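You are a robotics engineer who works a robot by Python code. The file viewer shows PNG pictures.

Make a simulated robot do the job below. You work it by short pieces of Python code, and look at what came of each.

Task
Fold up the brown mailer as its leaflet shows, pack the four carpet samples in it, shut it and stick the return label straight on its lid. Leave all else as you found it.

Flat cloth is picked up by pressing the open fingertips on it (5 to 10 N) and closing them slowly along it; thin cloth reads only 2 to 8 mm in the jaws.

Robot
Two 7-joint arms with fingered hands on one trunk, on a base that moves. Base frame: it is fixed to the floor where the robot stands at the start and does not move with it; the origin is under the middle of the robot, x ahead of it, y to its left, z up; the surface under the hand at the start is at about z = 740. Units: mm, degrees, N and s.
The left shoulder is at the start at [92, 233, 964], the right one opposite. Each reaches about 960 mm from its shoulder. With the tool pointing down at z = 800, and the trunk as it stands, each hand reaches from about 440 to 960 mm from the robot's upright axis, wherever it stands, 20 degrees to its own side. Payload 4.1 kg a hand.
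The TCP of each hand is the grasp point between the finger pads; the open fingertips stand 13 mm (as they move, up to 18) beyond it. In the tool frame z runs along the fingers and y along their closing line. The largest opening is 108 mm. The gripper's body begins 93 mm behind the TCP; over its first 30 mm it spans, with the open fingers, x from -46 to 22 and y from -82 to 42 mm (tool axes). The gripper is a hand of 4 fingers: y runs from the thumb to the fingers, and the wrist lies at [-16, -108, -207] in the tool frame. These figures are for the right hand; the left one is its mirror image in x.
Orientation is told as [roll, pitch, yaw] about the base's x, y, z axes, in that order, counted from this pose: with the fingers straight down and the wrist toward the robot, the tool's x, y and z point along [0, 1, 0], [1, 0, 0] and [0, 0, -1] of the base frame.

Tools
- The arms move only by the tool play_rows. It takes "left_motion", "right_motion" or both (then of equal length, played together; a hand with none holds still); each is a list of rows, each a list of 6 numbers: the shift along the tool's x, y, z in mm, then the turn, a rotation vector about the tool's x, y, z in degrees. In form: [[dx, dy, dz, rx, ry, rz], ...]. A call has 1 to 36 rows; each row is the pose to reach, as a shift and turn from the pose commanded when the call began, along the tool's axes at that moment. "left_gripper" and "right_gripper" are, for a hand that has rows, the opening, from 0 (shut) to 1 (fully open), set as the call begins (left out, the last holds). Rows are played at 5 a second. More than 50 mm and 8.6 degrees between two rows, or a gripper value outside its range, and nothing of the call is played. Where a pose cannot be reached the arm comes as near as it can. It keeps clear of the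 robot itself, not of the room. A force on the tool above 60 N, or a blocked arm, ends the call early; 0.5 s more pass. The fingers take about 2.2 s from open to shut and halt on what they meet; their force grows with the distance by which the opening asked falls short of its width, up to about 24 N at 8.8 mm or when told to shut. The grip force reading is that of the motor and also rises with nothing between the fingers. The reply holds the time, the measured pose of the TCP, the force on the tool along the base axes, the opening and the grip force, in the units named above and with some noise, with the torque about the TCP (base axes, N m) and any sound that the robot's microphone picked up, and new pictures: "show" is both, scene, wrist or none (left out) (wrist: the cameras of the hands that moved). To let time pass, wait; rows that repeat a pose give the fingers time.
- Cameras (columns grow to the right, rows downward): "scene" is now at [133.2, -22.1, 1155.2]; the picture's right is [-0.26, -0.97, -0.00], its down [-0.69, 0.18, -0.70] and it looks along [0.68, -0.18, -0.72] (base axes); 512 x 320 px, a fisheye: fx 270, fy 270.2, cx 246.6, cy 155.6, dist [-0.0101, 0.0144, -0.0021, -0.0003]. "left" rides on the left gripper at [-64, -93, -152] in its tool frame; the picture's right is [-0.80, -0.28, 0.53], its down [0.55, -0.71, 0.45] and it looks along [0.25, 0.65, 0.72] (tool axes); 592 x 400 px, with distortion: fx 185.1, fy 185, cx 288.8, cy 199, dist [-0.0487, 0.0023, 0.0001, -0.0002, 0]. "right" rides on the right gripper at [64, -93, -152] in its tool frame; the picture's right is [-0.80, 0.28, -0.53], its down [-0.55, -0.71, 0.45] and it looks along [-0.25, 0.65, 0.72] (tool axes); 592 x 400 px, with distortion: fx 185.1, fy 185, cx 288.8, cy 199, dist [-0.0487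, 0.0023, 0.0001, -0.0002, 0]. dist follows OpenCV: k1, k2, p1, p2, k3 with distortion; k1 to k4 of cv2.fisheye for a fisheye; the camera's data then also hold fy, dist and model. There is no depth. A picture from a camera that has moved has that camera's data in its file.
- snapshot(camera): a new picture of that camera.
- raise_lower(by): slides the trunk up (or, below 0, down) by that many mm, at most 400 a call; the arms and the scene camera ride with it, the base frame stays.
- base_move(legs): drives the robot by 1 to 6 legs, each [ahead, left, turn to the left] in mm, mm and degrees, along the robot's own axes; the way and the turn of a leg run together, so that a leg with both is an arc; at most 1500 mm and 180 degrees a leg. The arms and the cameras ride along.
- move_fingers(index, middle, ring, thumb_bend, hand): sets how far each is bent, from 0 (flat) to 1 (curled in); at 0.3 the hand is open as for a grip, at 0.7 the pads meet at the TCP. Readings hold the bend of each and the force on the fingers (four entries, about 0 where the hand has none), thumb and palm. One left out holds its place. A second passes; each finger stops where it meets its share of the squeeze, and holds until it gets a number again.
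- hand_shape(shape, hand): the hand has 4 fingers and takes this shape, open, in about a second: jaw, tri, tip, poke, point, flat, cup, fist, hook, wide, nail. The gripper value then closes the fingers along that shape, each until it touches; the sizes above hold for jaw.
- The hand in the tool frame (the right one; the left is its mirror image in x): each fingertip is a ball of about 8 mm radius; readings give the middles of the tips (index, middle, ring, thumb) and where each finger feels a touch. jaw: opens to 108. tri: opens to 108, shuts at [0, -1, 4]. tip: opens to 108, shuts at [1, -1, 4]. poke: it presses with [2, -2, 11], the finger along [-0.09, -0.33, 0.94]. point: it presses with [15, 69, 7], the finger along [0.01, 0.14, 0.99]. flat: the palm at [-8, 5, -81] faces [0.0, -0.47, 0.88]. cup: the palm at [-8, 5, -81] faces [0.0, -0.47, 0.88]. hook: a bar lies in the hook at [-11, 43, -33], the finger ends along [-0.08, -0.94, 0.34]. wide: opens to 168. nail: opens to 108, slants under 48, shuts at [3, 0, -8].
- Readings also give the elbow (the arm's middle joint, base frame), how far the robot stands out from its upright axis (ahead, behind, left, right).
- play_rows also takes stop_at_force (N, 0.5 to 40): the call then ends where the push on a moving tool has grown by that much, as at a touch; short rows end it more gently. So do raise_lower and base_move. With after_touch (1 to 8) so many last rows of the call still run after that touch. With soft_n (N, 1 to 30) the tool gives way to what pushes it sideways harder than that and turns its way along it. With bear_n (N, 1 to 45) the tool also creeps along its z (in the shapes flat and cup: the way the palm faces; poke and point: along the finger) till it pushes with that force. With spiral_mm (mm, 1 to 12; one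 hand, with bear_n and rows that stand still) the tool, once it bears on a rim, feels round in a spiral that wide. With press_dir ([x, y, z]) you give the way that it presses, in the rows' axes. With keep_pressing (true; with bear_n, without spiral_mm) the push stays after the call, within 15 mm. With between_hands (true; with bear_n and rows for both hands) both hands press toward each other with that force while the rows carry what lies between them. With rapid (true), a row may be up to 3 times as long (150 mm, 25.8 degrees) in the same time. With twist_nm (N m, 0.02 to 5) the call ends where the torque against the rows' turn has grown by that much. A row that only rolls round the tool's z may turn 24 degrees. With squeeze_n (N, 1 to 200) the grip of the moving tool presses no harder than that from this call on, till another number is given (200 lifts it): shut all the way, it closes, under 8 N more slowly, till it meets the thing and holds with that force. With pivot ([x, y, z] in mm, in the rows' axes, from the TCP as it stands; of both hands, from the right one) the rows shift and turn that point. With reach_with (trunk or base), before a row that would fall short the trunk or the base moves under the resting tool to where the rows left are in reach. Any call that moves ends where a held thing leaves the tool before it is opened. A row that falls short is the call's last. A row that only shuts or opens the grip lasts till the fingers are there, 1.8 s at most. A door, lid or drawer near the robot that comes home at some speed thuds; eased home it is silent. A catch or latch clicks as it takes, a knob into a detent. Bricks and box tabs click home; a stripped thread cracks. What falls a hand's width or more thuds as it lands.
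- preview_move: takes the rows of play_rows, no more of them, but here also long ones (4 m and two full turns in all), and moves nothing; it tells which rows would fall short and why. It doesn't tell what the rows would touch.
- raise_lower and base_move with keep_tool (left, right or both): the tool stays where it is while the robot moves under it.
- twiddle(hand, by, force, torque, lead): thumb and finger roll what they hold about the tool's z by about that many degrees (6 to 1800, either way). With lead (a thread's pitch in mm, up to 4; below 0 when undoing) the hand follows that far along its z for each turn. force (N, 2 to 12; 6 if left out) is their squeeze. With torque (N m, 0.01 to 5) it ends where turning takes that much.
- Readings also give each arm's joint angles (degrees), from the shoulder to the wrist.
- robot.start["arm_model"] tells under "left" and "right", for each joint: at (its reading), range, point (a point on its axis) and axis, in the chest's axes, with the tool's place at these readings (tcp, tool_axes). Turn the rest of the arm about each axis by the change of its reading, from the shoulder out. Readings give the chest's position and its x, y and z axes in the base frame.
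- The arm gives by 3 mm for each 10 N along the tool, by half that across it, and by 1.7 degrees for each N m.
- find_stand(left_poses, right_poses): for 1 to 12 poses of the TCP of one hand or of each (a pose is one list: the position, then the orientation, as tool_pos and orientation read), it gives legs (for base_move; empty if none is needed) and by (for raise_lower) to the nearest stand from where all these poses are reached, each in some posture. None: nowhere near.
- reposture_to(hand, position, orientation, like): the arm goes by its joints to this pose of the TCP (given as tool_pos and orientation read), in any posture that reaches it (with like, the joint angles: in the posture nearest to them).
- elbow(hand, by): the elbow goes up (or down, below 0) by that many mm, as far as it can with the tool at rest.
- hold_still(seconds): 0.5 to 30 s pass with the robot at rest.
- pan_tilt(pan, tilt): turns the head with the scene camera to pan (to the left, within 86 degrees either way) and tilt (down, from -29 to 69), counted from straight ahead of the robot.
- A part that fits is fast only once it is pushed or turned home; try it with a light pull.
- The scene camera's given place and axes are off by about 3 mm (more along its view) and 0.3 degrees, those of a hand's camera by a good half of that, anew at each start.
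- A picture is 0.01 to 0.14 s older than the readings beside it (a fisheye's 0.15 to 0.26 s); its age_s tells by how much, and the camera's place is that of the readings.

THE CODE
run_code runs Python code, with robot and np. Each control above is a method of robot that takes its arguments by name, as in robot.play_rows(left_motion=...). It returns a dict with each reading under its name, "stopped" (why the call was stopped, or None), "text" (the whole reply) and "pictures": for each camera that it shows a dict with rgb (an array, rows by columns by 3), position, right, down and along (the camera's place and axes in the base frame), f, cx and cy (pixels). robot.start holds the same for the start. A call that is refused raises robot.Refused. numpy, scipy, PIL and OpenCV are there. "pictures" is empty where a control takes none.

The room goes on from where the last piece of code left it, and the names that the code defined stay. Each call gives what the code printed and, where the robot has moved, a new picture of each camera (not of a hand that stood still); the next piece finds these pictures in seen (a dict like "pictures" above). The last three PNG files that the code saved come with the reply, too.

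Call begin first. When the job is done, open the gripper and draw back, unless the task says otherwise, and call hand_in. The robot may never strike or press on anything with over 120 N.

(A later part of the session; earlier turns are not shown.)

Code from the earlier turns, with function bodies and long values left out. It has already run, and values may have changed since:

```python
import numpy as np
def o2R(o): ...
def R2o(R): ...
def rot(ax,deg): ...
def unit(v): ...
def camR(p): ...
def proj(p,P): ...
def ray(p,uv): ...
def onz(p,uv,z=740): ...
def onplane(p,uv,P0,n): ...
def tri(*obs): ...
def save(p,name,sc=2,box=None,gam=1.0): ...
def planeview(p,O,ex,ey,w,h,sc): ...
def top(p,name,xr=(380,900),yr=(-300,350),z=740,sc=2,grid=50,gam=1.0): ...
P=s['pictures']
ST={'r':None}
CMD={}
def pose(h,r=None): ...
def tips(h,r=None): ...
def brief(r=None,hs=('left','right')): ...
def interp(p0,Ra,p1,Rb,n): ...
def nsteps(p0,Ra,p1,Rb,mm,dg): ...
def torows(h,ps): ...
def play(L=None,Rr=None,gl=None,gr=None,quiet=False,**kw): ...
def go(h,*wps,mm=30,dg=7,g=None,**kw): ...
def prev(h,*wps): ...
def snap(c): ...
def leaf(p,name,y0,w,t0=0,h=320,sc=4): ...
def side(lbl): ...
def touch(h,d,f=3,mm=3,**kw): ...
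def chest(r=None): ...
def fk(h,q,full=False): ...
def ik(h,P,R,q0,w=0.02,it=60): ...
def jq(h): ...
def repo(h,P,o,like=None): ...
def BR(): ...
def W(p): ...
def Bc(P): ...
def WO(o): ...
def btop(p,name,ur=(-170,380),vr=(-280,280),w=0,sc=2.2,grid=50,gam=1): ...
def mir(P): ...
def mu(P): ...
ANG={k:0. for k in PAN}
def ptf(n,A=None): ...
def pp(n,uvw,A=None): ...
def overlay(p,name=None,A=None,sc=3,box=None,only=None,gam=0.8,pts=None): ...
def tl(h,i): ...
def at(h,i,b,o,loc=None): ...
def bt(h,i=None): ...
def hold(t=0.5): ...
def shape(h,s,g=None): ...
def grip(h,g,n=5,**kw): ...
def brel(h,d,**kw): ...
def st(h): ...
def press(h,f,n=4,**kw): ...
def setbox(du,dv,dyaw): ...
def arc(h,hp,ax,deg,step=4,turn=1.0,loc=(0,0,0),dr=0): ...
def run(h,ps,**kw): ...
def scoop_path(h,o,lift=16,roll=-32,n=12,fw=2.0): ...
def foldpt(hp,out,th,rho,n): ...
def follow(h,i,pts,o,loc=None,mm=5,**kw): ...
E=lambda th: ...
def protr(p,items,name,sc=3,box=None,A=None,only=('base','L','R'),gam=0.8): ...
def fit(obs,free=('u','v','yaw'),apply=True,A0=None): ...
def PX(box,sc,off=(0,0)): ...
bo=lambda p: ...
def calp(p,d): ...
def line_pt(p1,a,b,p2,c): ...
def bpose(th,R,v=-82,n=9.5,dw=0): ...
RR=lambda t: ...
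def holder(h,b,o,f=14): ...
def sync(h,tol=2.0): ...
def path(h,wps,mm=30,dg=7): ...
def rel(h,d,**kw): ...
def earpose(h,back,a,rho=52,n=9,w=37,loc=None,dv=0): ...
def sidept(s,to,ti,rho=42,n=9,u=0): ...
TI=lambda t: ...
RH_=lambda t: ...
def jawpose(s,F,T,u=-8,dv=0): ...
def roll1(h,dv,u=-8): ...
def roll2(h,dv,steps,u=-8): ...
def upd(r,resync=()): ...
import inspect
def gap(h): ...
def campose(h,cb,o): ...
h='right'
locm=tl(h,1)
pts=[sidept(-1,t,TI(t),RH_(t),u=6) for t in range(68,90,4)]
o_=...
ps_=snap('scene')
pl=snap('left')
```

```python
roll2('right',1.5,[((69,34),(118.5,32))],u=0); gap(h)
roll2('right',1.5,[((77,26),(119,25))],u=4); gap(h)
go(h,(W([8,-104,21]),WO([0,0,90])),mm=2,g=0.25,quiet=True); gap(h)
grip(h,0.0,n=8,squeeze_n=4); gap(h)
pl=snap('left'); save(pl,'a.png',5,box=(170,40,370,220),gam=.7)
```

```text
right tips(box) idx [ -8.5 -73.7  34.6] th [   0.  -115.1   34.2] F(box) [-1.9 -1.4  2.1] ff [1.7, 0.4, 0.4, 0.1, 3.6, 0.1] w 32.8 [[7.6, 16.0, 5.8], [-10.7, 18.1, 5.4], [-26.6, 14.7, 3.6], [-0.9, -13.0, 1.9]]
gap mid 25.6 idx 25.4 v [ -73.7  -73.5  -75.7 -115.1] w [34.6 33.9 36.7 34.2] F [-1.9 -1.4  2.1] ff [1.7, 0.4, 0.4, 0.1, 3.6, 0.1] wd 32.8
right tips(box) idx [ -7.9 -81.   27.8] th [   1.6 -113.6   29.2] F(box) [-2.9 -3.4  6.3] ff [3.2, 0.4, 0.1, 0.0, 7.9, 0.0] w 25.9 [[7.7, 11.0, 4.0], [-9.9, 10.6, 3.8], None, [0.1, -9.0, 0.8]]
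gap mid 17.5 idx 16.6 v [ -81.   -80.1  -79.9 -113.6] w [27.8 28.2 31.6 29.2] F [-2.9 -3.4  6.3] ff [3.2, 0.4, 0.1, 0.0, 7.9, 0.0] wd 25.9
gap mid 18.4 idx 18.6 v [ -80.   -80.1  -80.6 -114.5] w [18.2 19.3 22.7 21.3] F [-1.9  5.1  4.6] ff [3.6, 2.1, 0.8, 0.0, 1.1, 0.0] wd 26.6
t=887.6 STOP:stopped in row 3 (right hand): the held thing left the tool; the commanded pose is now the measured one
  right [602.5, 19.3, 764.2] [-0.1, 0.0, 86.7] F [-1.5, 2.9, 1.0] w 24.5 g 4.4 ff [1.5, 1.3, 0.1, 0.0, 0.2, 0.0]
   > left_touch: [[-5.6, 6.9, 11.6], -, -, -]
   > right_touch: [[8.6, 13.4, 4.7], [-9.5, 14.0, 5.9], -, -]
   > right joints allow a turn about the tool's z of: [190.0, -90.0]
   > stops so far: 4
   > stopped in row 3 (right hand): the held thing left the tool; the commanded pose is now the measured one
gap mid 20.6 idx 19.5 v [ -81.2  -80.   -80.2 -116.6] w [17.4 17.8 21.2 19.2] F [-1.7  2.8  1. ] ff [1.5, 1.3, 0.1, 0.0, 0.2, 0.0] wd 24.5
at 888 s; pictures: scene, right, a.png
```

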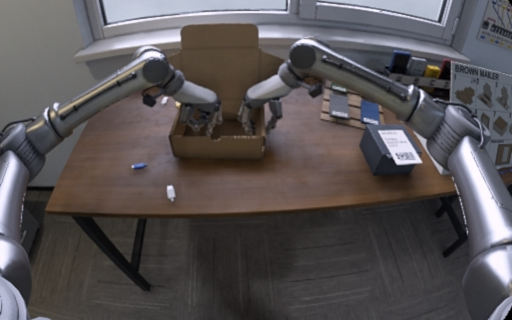

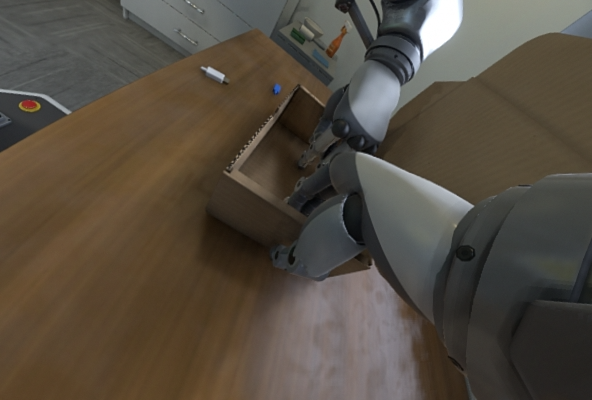

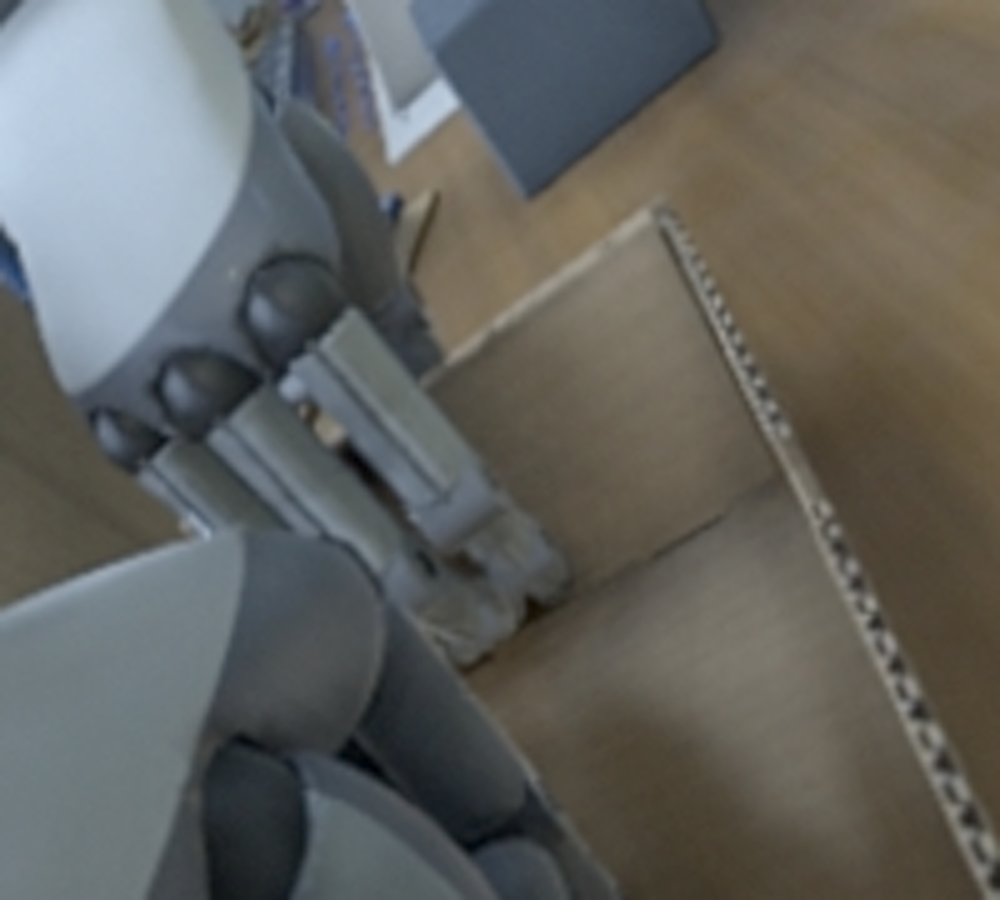

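```python
for f in (8,12,18):
    r=grip(h,0.0,n=7,squeeze_n=f); gap(h)
    if 'click' in r['text']: break
pl=snap('left'); save(pl,'a.png',5,box=(170,40,370,220),gam=.7)
```

```text
gap mid 17.9 idx 16.9 v [ -82.8  -81.7  -80.  -115.7] w [17.2 18.4 21.5 19.5] F [-0.6  2.6  1.1] ff [4.2, 2.7, 0.0, 0.1, 4.4, 0.0] wd 20.2
gap mid 13.9 idx 13.4 v [ -86.1  -85.5  -84.  -115.4] w [17.9 17.8 21.  19.9] F [ 0.1 -1.   0.4] ff [5.5, 2.5, 0.1, 0.0, 8.9, 0.0] wd 17.2
gap mid 5.7 idx 4.9 v [ -93.2  -92.4  -90.7 -114.1] w [18.5 18.8 23.4 21.5] F [ 0.3 -6.2 -0.5] ff [5.8, 1.3, 0.1, 0.1, 13.5, 0.1] wd 13.0
at 893 s; pictures: scene, right, a.png
```

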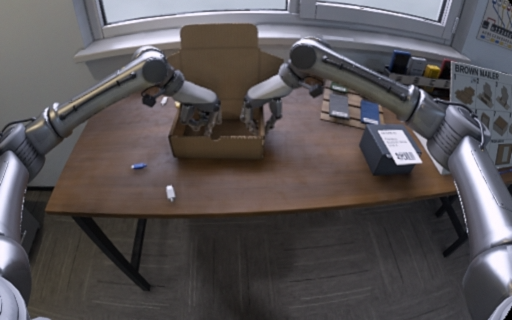

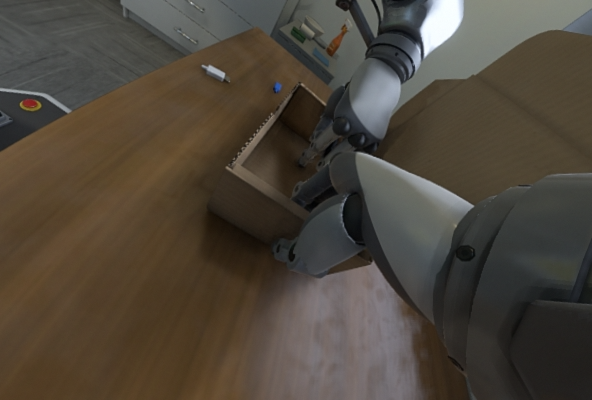

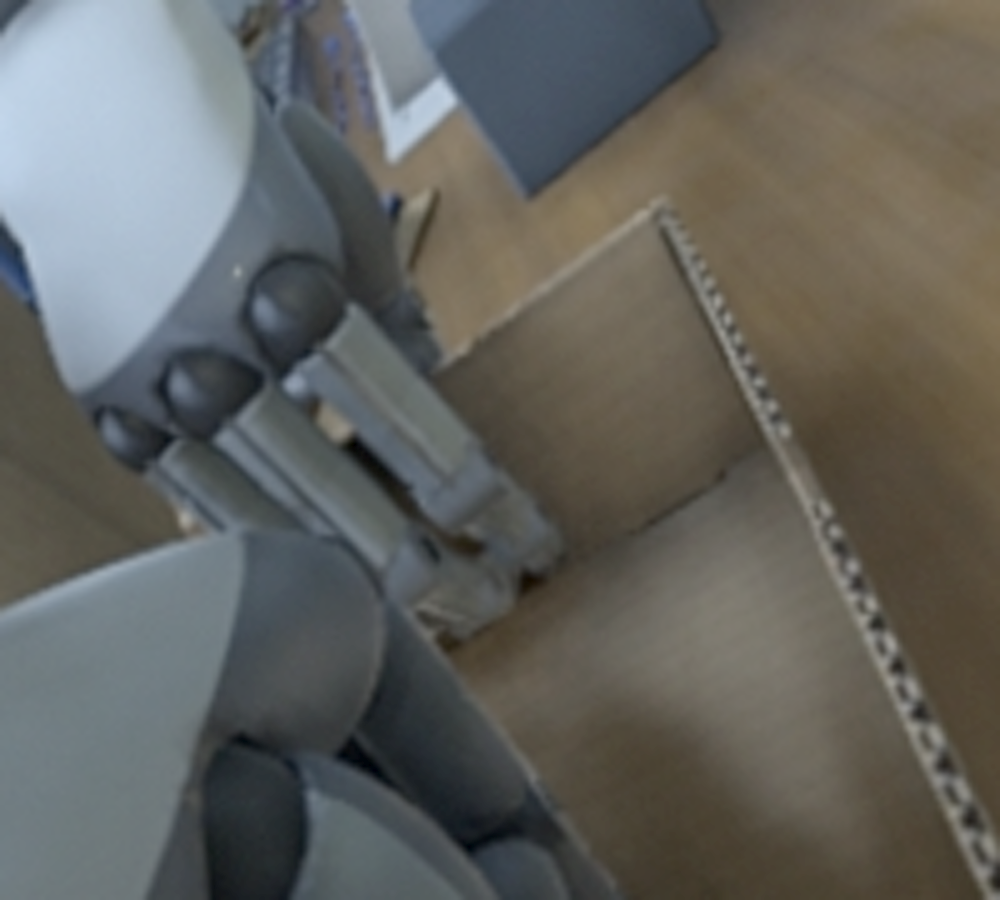

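```python
r=brel(h,[0,-3,0],mm=1,quiet=True); gap(h)
for k in range(3):
    if 'click' in r['text']: break
    r=brel(h,[0,0,-2],mm=1,quiet=True); gap(h)
pl=snap('left'); save(pl,'a.png',5,box=(170,40,370,220),gam=.7)
```

```text
gap mid 5.1 idx 4.5 v [ -92.   -91.4  -90.5 -112.5] w [17.4 17.7 22.3 20. ] F [ 1.9 -3.3  0.1] ff [7.1, 1.7, 0.0, 0.0, 12.7, 0.0] wd 12.5
gap mid 5.0 idx 4.4 v [ -92.   -91.4  -90.4 -112.4] w [17.2 17.5 22.1 18.3] F [-2.  -5.4  4. ] ff [7.0, 1.8, 0.0, 0.0, 13.8, 0.1] wd 11.9
gap mid 4.6 idx 4.3 v [ -92.7  -92.4  -91.2 -113. ] w [17.  16.3 22.  19.6] F [ 0.3 -2.7  5.7] ff [7.4, 2.1, 0.0, 0.0, 13.4, 0.1] wd 11.8
gap mid 4.6 idx 4.3 v [ -92.4  -92.1  -90.9 -112.7] w [16.8 16.1 21.8 19.4] F [ 1.3 -4.6  9.4] ff [7.6, 2.0, 0.0, 0.0, 14.9, 0.0] wd 11.2
at 897 s; pictures: scene, a.png
```

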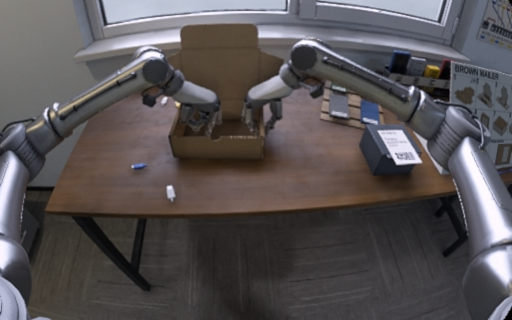

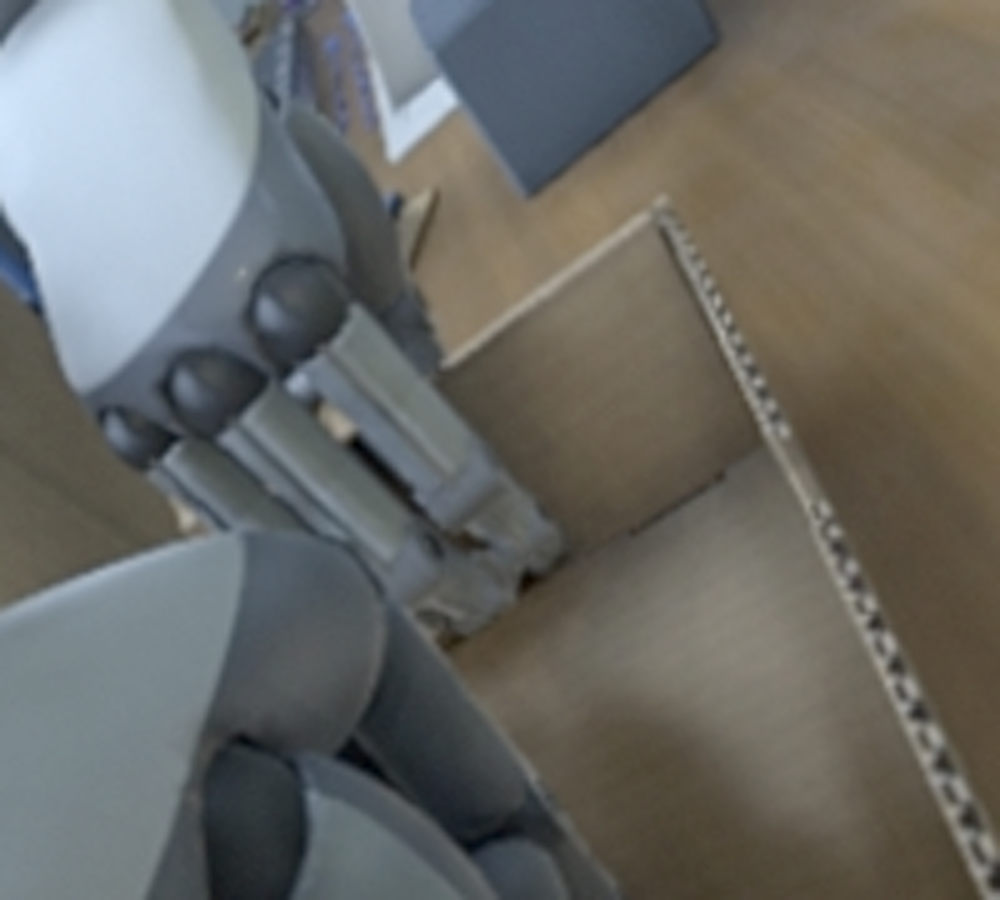

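```python
r=brel(h,[0,0,5],mm=1,quiet=True); gap(h)
CMD['left']=pose('left')
rel('left',[0,0,15],mm=5,quiet=True); gap(h)
go('left',at('left',0,[-15,30,115],[0,0,-78]),mm=15,quiet=True)
for o in ([0,-30,-10],[0,-30,-20],[0,-22,-20]):
    P_,R_=at('left',0,[-55,-101,80],o); q,e=ik('left',P_,R_,np.array([72,21,-74,121,7,-104,89.])); f=fk('left',q,True)
    print(o,'q',q,'err %.1f'%e,'wrist',f[2][5],'elbow',f[2][3])
prev('left',at('left',0,[-70,-20,125],[0,-15,-40]),at('left',0,[-58,-80,110],[0,-30,-12]),at('left',0,[-55,-101,75],[0,-30,-12]))
```

```text
gap mid 4.6 idx 2.9 v [ -94.3  -92.6  -91.4 -113.2] w [17.6 16.5 22.1 19.8] F [ 1.8 -3.   1.3] ff [7.5, 2.5, 0.0, 0.0, 12.3, 0.0] wd 11.8
gap mid 4.6 idx 2.9 v [ -93.1  -91.4  -90.1 -112. ] w [18.3 17.2 22.8 20.5] F [ 0.4 -0.7  0.7] ff [7.8, 2.9, 0.0, 0.0, 11.5, 0.0] wd 11.9
[0, -30, -10] q [ 64.1  35.8 -74.2 129.5   2.9 -96.2  88.3] err 0.0 wrist [350.5  87.5 951.7] elbow [402.2 413.9 879.5]
[0, -30, -20] q [ 62.5  41.4 -72.9 130.9   4.2 -82.7  83.7] err 0.0 wrist [364.6 119.6 951.7] elbow [391.3 450.6 886.1]
[0, -22, -20] q [ 64.3  40.3 -68.3 130.1  16.8 -85.2  79.7] err 0.0 wrist [382.8 111.7 978.3] elbow [398.2 440.9 895.6]
every row is in reach
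left fingertips at the last pose, as now bent (base frame): [[542.0, 23.0, 817.0], [514.0, 43.0, 862.0], [511.0, 61.0, 868.0], [514.0, 27.0, 857.0]]
at 902 s; pictures: scene, left
```

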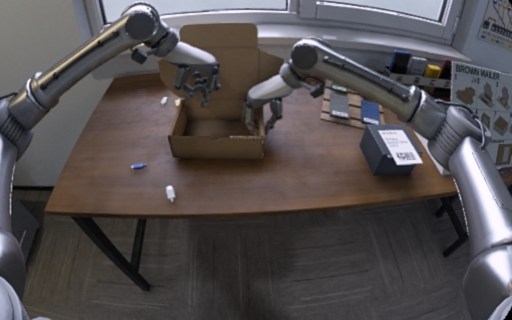

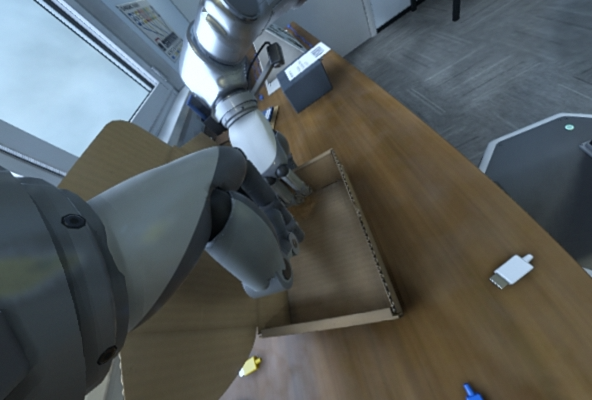

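```python
o_=[0,-30,-12]
go('left',at('left',0,[-75,-20,125],[0,-15,-40]),at('left',0,[-62,-80,110],o_),mm=15,dg=6,quiet=True); gap(h)
go('left',at('left',0,[-57,-99,100],o_),at('left',0,[-57,-99,88],o_),mm=6,quiet=True,stop_at_force=3); st('left')
touch('left',[0,0,-16],f=2.5,mm=2); st('left'); gap(h)
pr=snap('right'); save(pr,'a.png',6,box=(180,90,340,260),gam=0.6)
```

```text
gap mid 4.2 idx 3.6 v [ -92.4  -91.8  -90.2 -112. ] w [16.7 17.4 22.8 20.5] F [ 0.5 -0.2  1.5] ff [9.0, 3.1, 0.1, 0.0, 12.0, 0.0] wd 11.3
left tips(box) idx [-56.4 -99.7  86.4] th [-84.3 -97.5 127.4] F(box) [-0.6  0.4 -0.2] ff [0.1, 0.1, 0.1, 0.1, 0.0, 0.0] w 0.0 
t=909.7 STOP:stopped in row 8 (left hand): the force on the tool changed by as much as was asked; the commanded pose now lies on the row's line, as far along as the tool got
  left [537.2, 30.0, 820.4] [-0.1, -29.8, -15.3] F [0.0, 0.1, 2.6] w 0.0 g 0.0 ff [2.0, 0.1, 0.0, 0.0, 0.0, 0.0]
   > left_touch: [[-4.1, -2.1, 8.7], -, -, -]
   > right_touch: [[9.8, 6.0, 2.4], [-8.9, 6.0, 3.8], -, [0.9, -3.3, 0.7]]
   > left joints allow a turn about the tool's z of: [240.0, -50.0]
   > stops so far: 4
   > stopped in row 8 (left hand): the force on the tool changed by as much as was asked; the commanded pose now lies on the row's line, as far along as the tool got
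left tips(box) idx [-58.9 -97.   74.7] th [-84.6 -94.8 114.8] F(box) [-0.   0.1  2.6] ff [2.0, 0.1, 0.0, 0.0, 0.0, 0.0] w 0.0 [[-4.1, -2.1, 8.7], None, None, None]
gap mid 4.8 idx 4.5 v [ -91.9  -91.6  -89.9 -112.4] w [18.7 17.4 22.8 19.9] F [0.5 0.7 3.1] ff [9.3, 3.3, 0.0, 0.1, 11.8, 0.0] wd 10.8
at 910 s; pictures: scene, left, a.png
```

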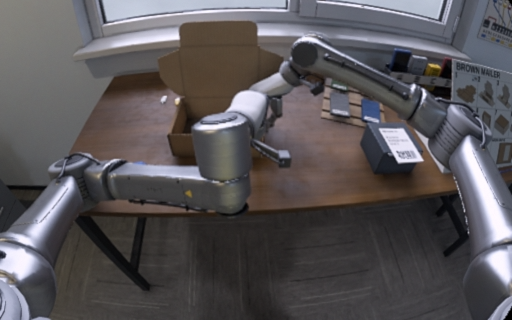

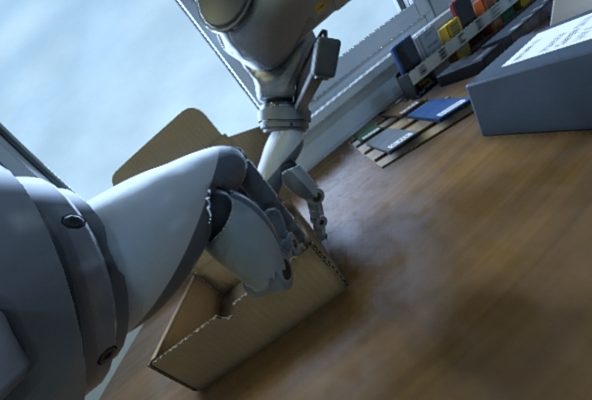

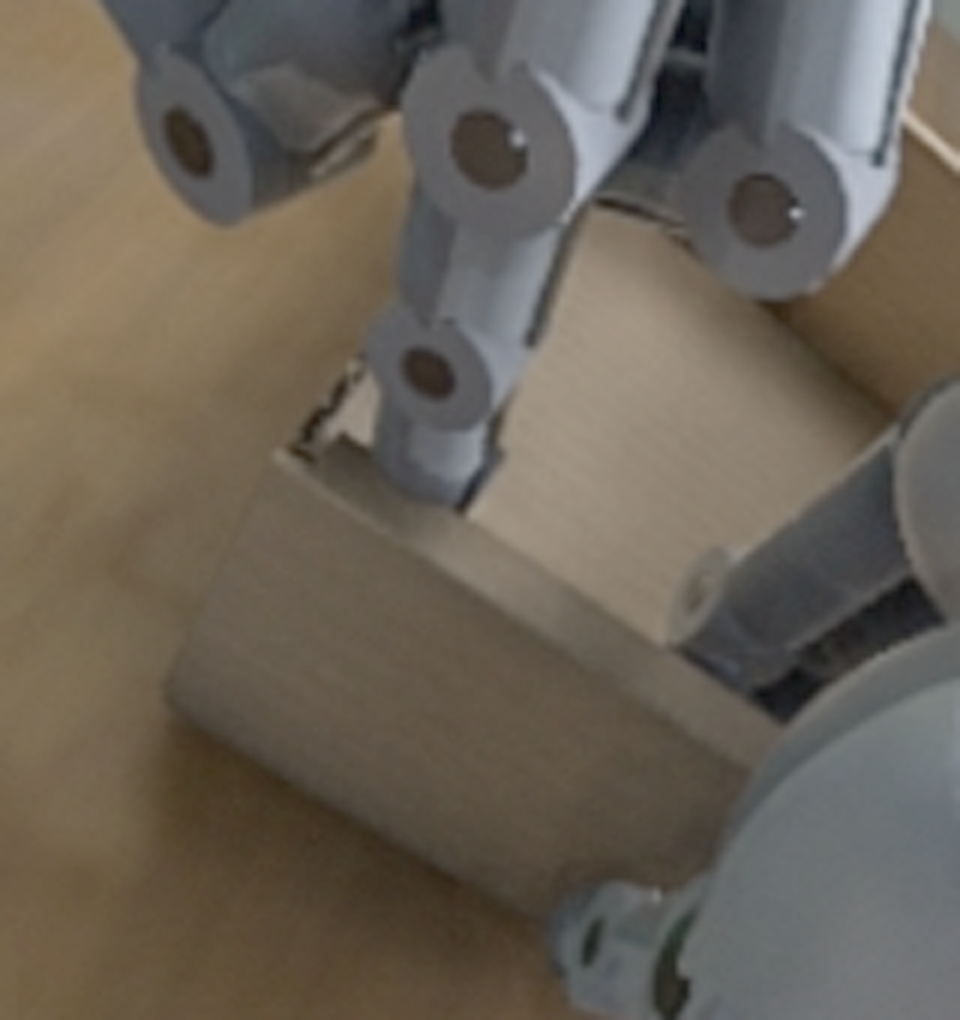

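```python
for k in range(9):
    r=brel('left',[0,-0.4,-2],mm=1,quiet=True); F=np.array(r['left_force'])@BR()
    print(bt('left',0),F,r['left_touch'][0]); gap(h)
    if F[2]>25 or 'click' in r['text'].lower(): break
pr=snap('right'); save(pr,'a.png',6,box=(180,90,340,260),gam=0.6)
```

```text
[-57.6 -98.8  76.2] [0.4 1.2 4. ] [-3.8, -1.9, 7.8]
gap mid 4.8 idx 4.5 v [ -91.9  -91.6  -90.  -112.4] w [17.8 17.4 22.8 19.9] F [0.3 0.8 2.5] ff [9.0, 3.4, 0.1, 0.0, 11.8, 0.1] wd 10.8
[-58.4 -98.4  73.5] [0.  1.5 7.5] [-2.5, 1.3, 9.5]
gap mid 4.8 idx 4.5 v [ -92.1  -91.8  -90.2 -112.6] w [17.7 17.3 22.7 19.8] F [0.4 0.8 2.8] ff [9.1, 3.3, 0.1, 0.0, 12.1, 0.1] wd 10.8
[-57.8 -98.7  74.6] [0.8 1.7 9.7] [-4.0, -1.2, 7.9]
gap mid 4.8 idx 4.5 v [ -92.2  -91.9  -90.3 -112.7] w [17.7 17.3 22.7 19.8] F [ 0.1 -0.6  1. ] ff [9.0, 3.2, 0.0, 0.0, 12.2, 0.0] wd 11.1
   SOUND> heard: click, click
[-56.5 -99.9  73.4] [-3.   1.5 12.7] [-3.9, 1.9, 9.2]
gap mid 5.0 idx 4.7 v [ -92.4  -92.1  -90.5 -113.1] w [17.8 17.4 22.8 19.4] F [ 1.  -0.6  1.2] ff [8.9, 3.4, 0.0, 0.0, 12.6, 0.1] wd 10.6
at 914 s; pictures: scene, a.png
```

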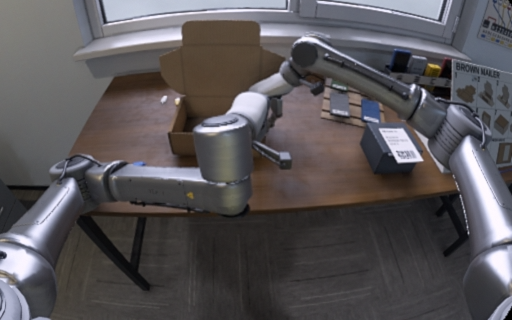

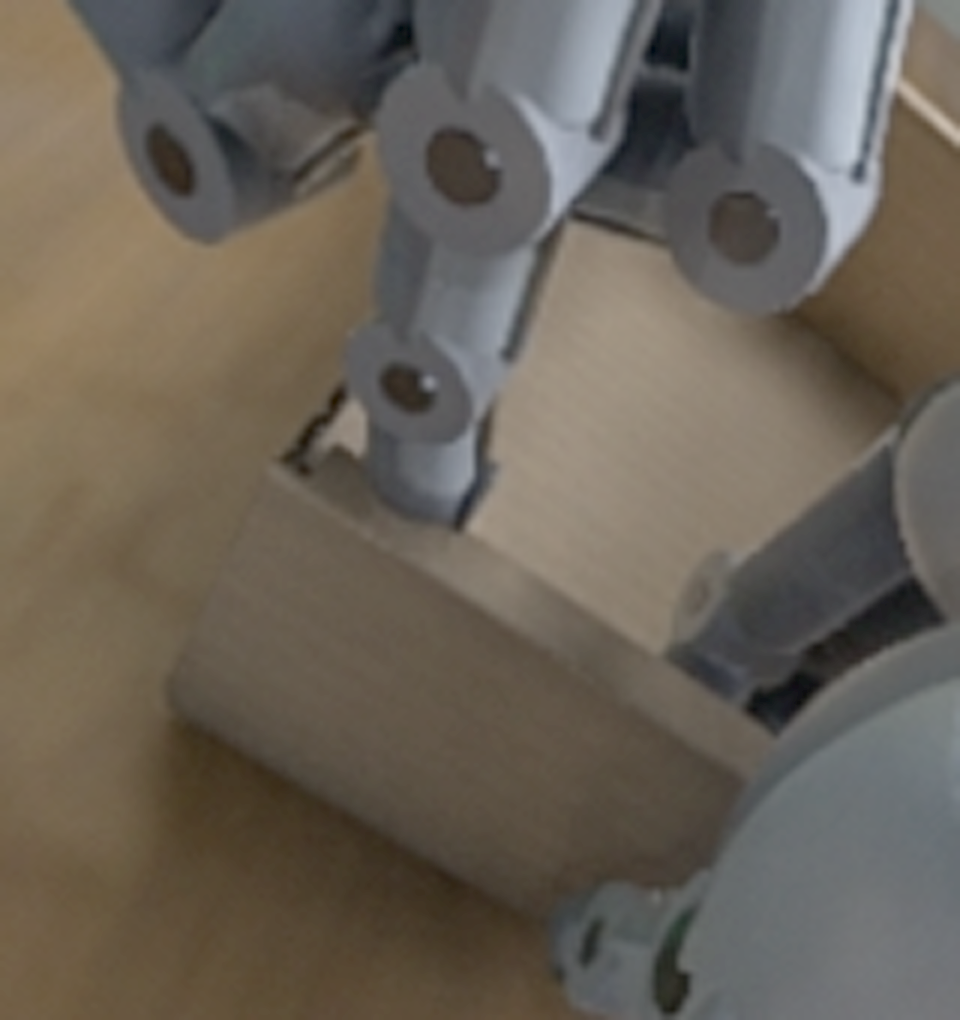

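```python
for k in range(4):
    r=brel('left',[0,0,-2],mm=1,quiet=True); F=np.array(r['left_force'])@BR()
    print(bt('left',0),F)
    if F[2]>21: break
r=grip(h,0.0,n=5,squeeze_n=5); gap(h)
brel('left',[0,0,22],mm=4,quiet=True); gap(h)
go('left',at('left',0,[-70,-20,130],[0,-15,-40]),at('left',0,[-30,60,130],[0,-5,-75]),mm=15,dg=6,quiet=True)
grip(h,0.35,n=8,squeeze_n=200); gap(h)
pl=snap('left'); save(pl,'a.png',5,box=(230,80,430,280),gam=.7)
```

```text
[ -57.4 -100.1   72. ] [-6.   3.1 17.1]
[ -56.2 -100.4   71.4] [-7.3  2.5 19.5]
[ -56.4 -100.6   74.2] [-8.   2.5 23.1]
gap mid 8.1 idx 7.1 v [ -92.5  -91.5  -89.6 -115.6] w [15.3 16.4 20.6 17.5] F [ 1.7 -1.1  1. ] ff [1.9, 0.6, 0.1, 0.0, 3.3, 0.0] wd 8.9
gap mid 6.1 idx 5.1 v [ -93.2  -92.2  -90.4 -114.3] w [15.9 17.  21.2 18.7] F [ 0.  -0.1  1.2] ff [1.9, 1.0, 0.0, 0.1, 3.4, 0.0] wd 9.7
gap mid 36.2 idx 36.3 v [ -79.1  -79.1  -78.  -131.3] w [17.  16.7 20.7 18.4] F [ 0.  -0.1 -1.7] ff [0.1, 0.0, 0.0, 0.0, 0.0, 0.0] wd 37.8
at 927 s; pictures: scene, right, left, a.png
```

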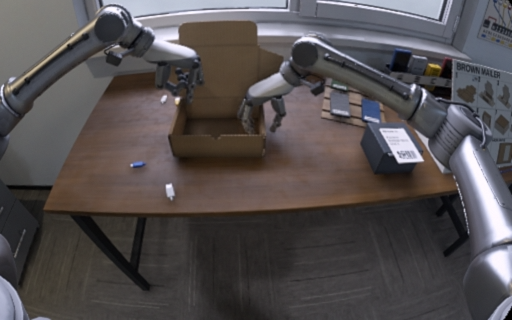

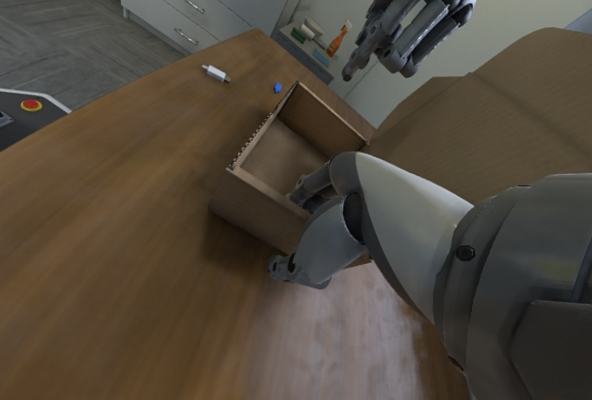

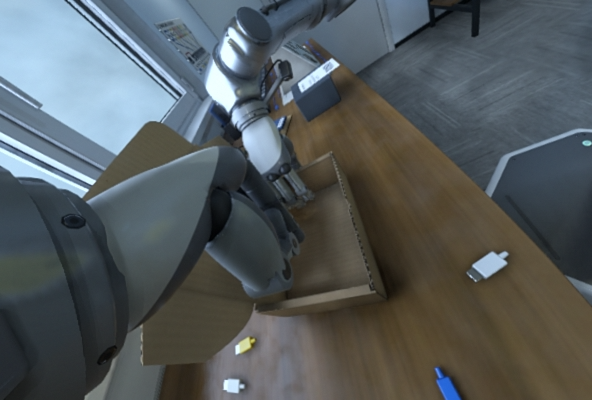

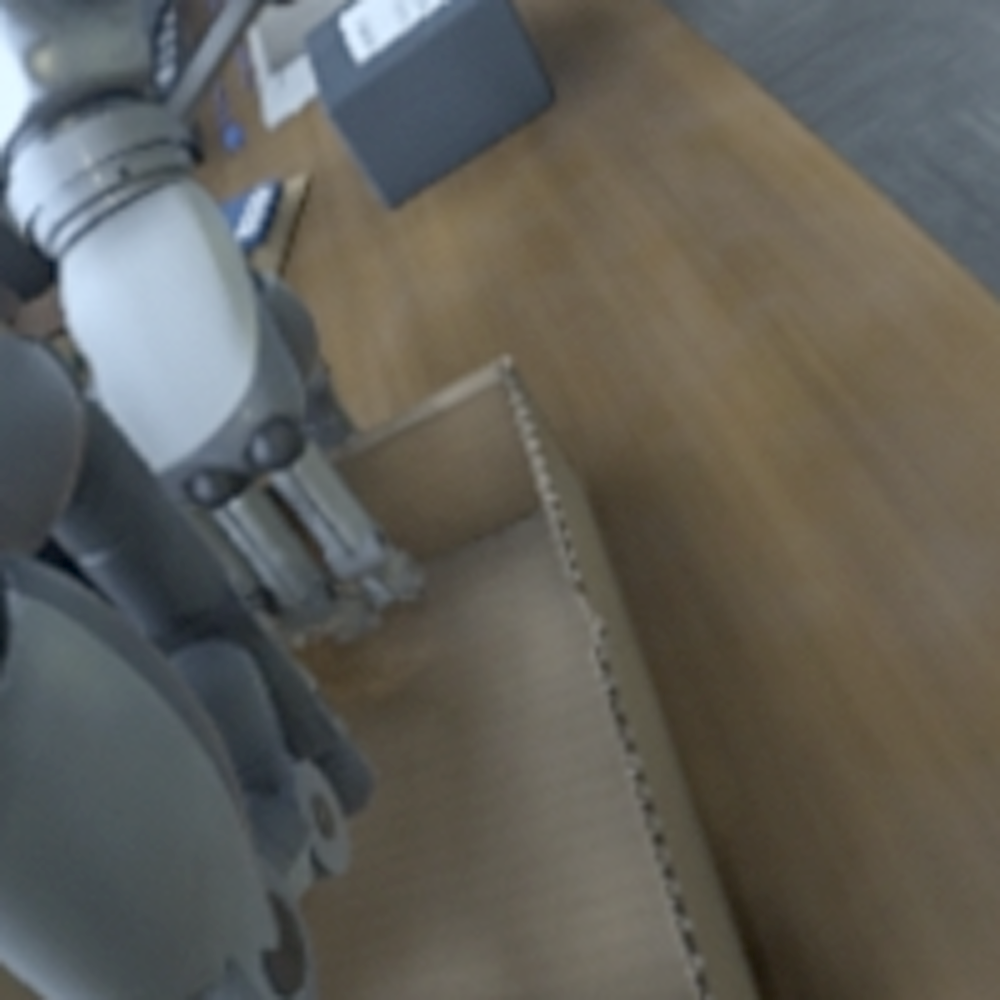

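```python
brel(h,[0,0,110],mm=10,quiet=True)
go('right',(np.array([640,-130,920.]),o2R([0,0,73])),mm=20,quiet=True,g=0.75)
go('left',(np.array([540,300,930.]),o2R([0,0,-70])),mm=20,quiet=True)
r=robot.pan_tilt(pan=-25,tilt=36); upd(r); hold(); ps_=snap('scene'); pr=snap('right')
save(ps_,'a.png',2.5); save(pr,'b.png',2)
print(ST['r']['stands out'])
```

```text
[767.0, 289.0, 645.0, 512.0]
at 936 s; pictures: scene, right, left, a.png, b.png
```

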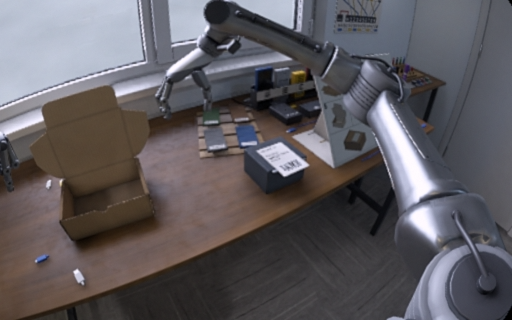

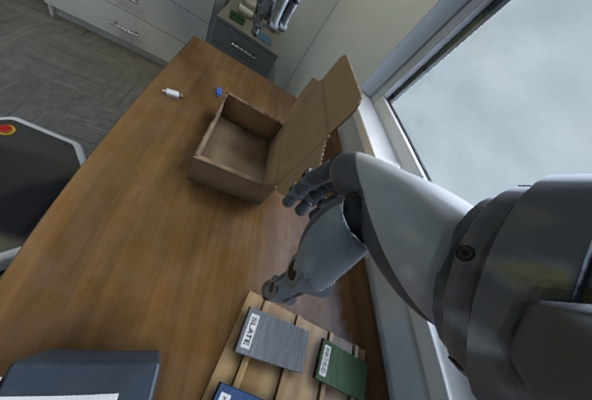

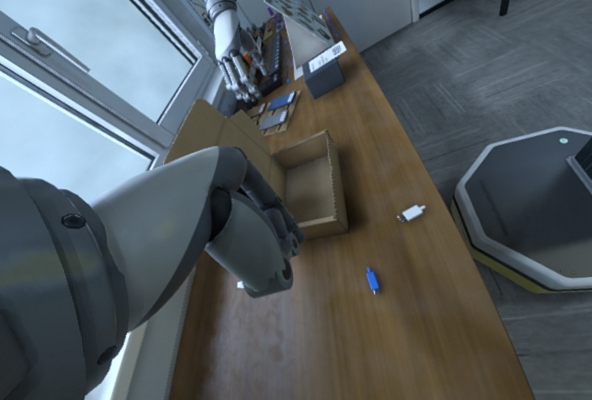

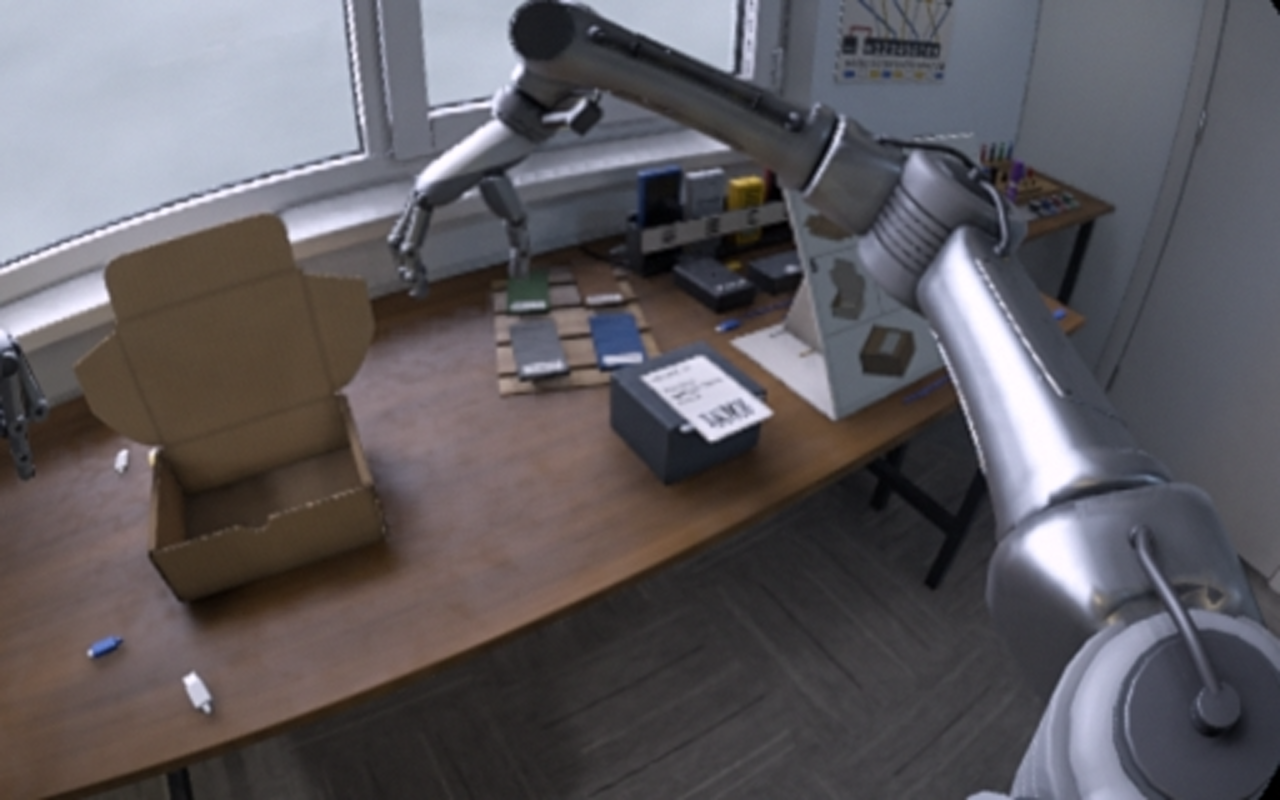

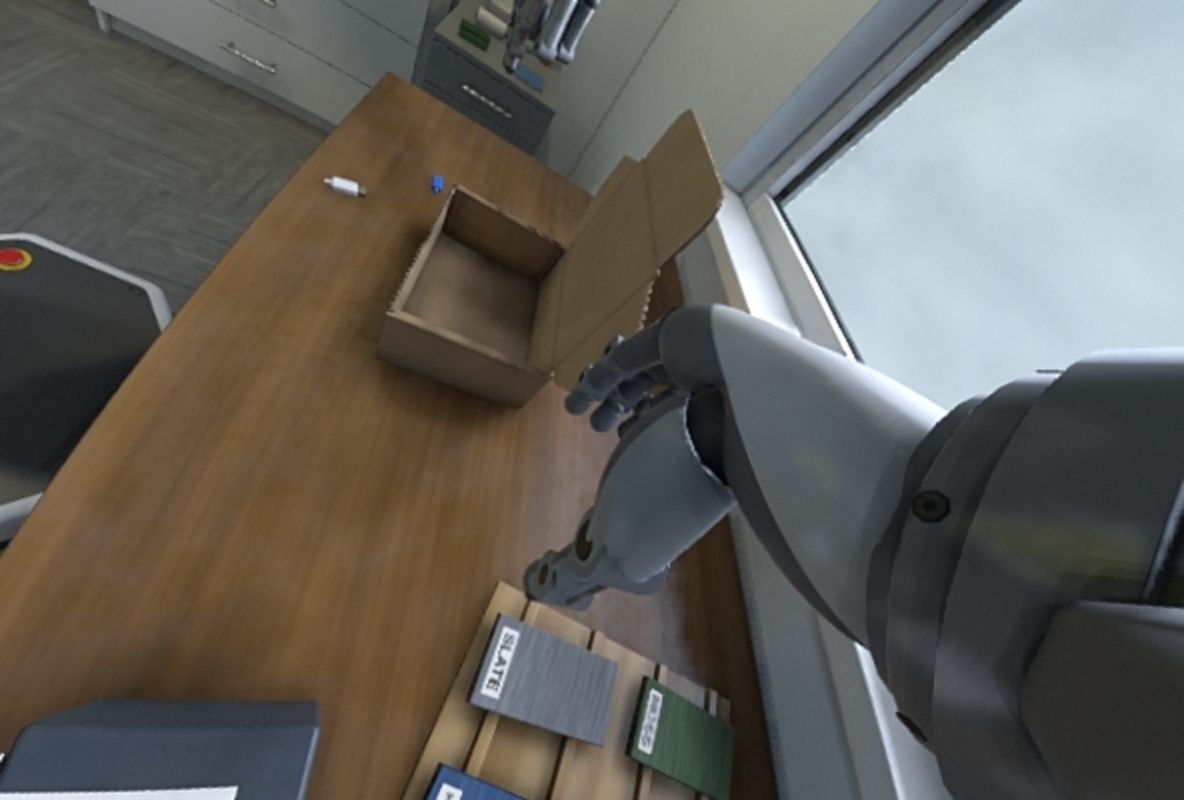

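```python
go('left',(np.array([480,420,930.]),o2R([0,0,-45])),mm=20,quiet=True)
print(jq('left'),jq('right'),ST['r']['right_elbow'])
# leaflet extents
L0=onz(ps_,(836/2.5,420/2.5),741); print('leaflet foot',L0,onz(ps_,(730/2.5,341/2.5),741))
pl=snap('left'); save(pl,'a.png',6,box=(230,0,370,140),gam=0.7); save(P['scene'],'b.png',2.5)
go('right',(np.array([600,-150,930.]),o2R([0,0,50])),mm=20,quiet=True)
print(jq('right'),ST['r']['right_elbow'])
```

```text
[ 50.3 108.1 -35.4 126.8 114.  -53.4  -1.9] [ 80.6  52.1 -50.2  83.8 107.7 -77.5 -28.1] [321.8, -390.9, 1033.3]
leaflet foot [ 449.4 -471.5  741. ] [ 642.5 -464.9  741. ]
[ 78.1  63.3 -52.4 104.7  95.4 -68.2   4.9] [273.3, -443.7, 1042.8]
at 939 s; pictures: scene, right, left, a.png, b.png
```

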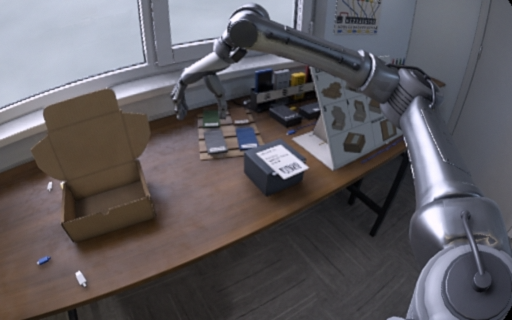

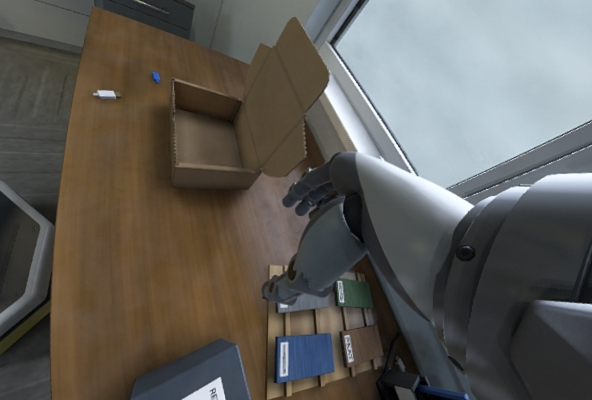

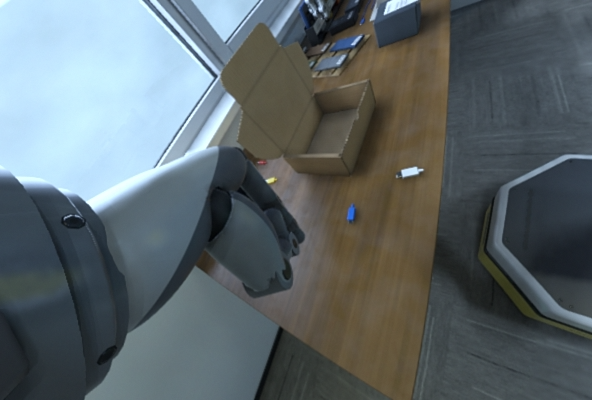

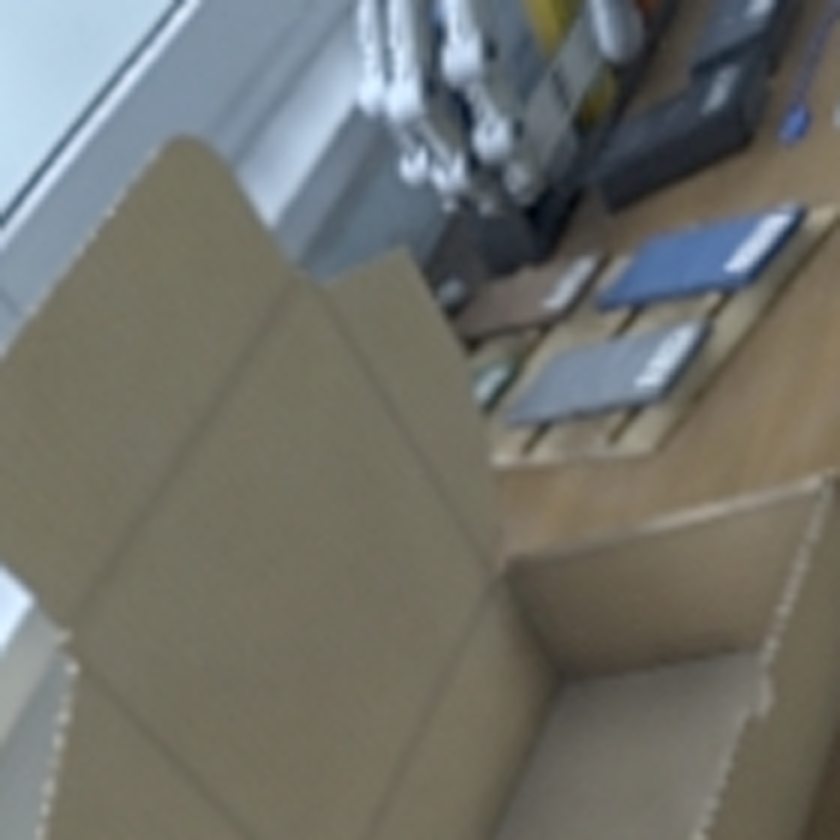

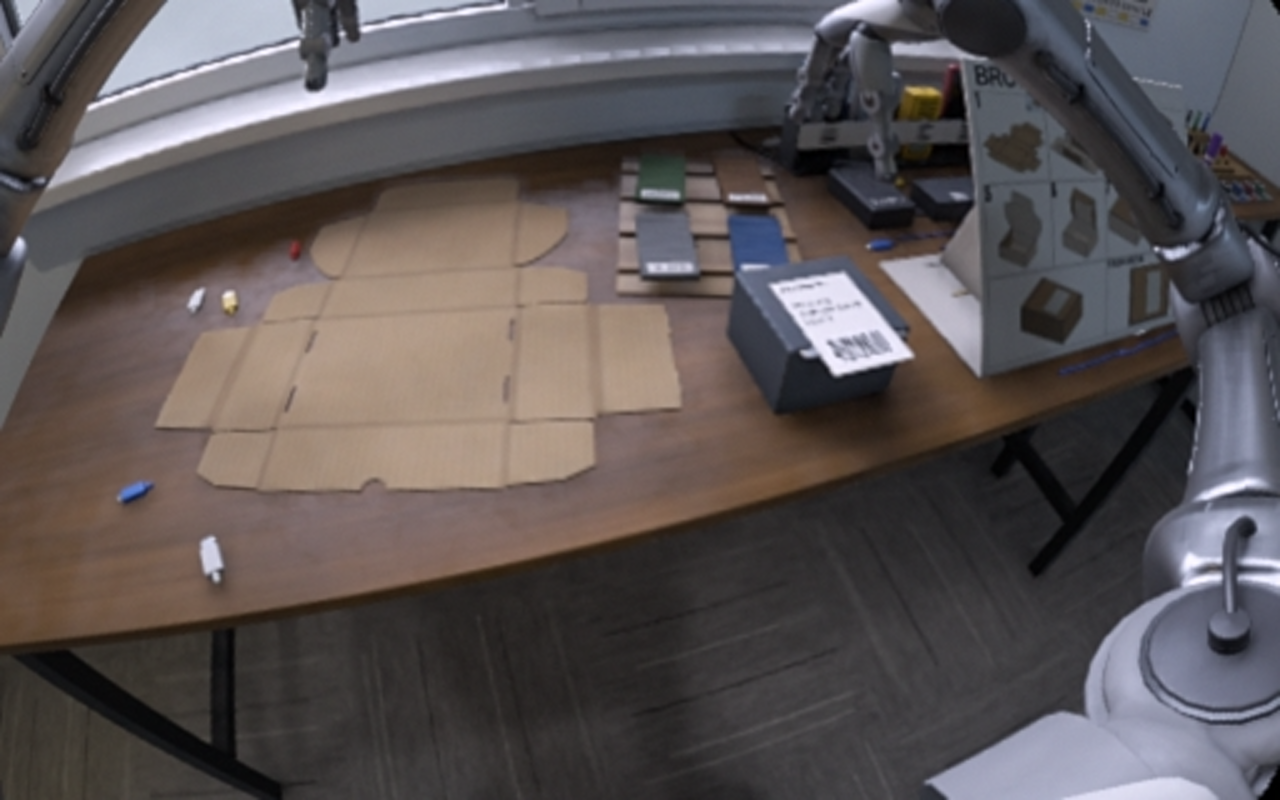

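```python
ps_=snap('scene'); save(ps_,'a.png',6,box=(280,40,440,190))
print(tri((P['scene'],(962/2.5,60/2.5)),(ps_,(310,67))))
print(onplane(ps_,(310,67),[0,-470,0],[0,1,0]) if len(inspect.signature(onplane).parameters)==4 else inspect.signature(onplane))
print(robot.find_stand(right_poses=[[835,-360,760,0,0,73],[860,-265,760,0,0,73],[605,120,760,0,0,-3],[605,120,900,0,0,-3]])['text'])
```

```text
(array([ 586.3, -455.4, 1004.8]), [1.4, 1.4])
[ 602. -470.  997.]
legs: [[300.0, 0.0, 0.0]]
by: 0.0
at 939 s; pictures: scene, a.png
```

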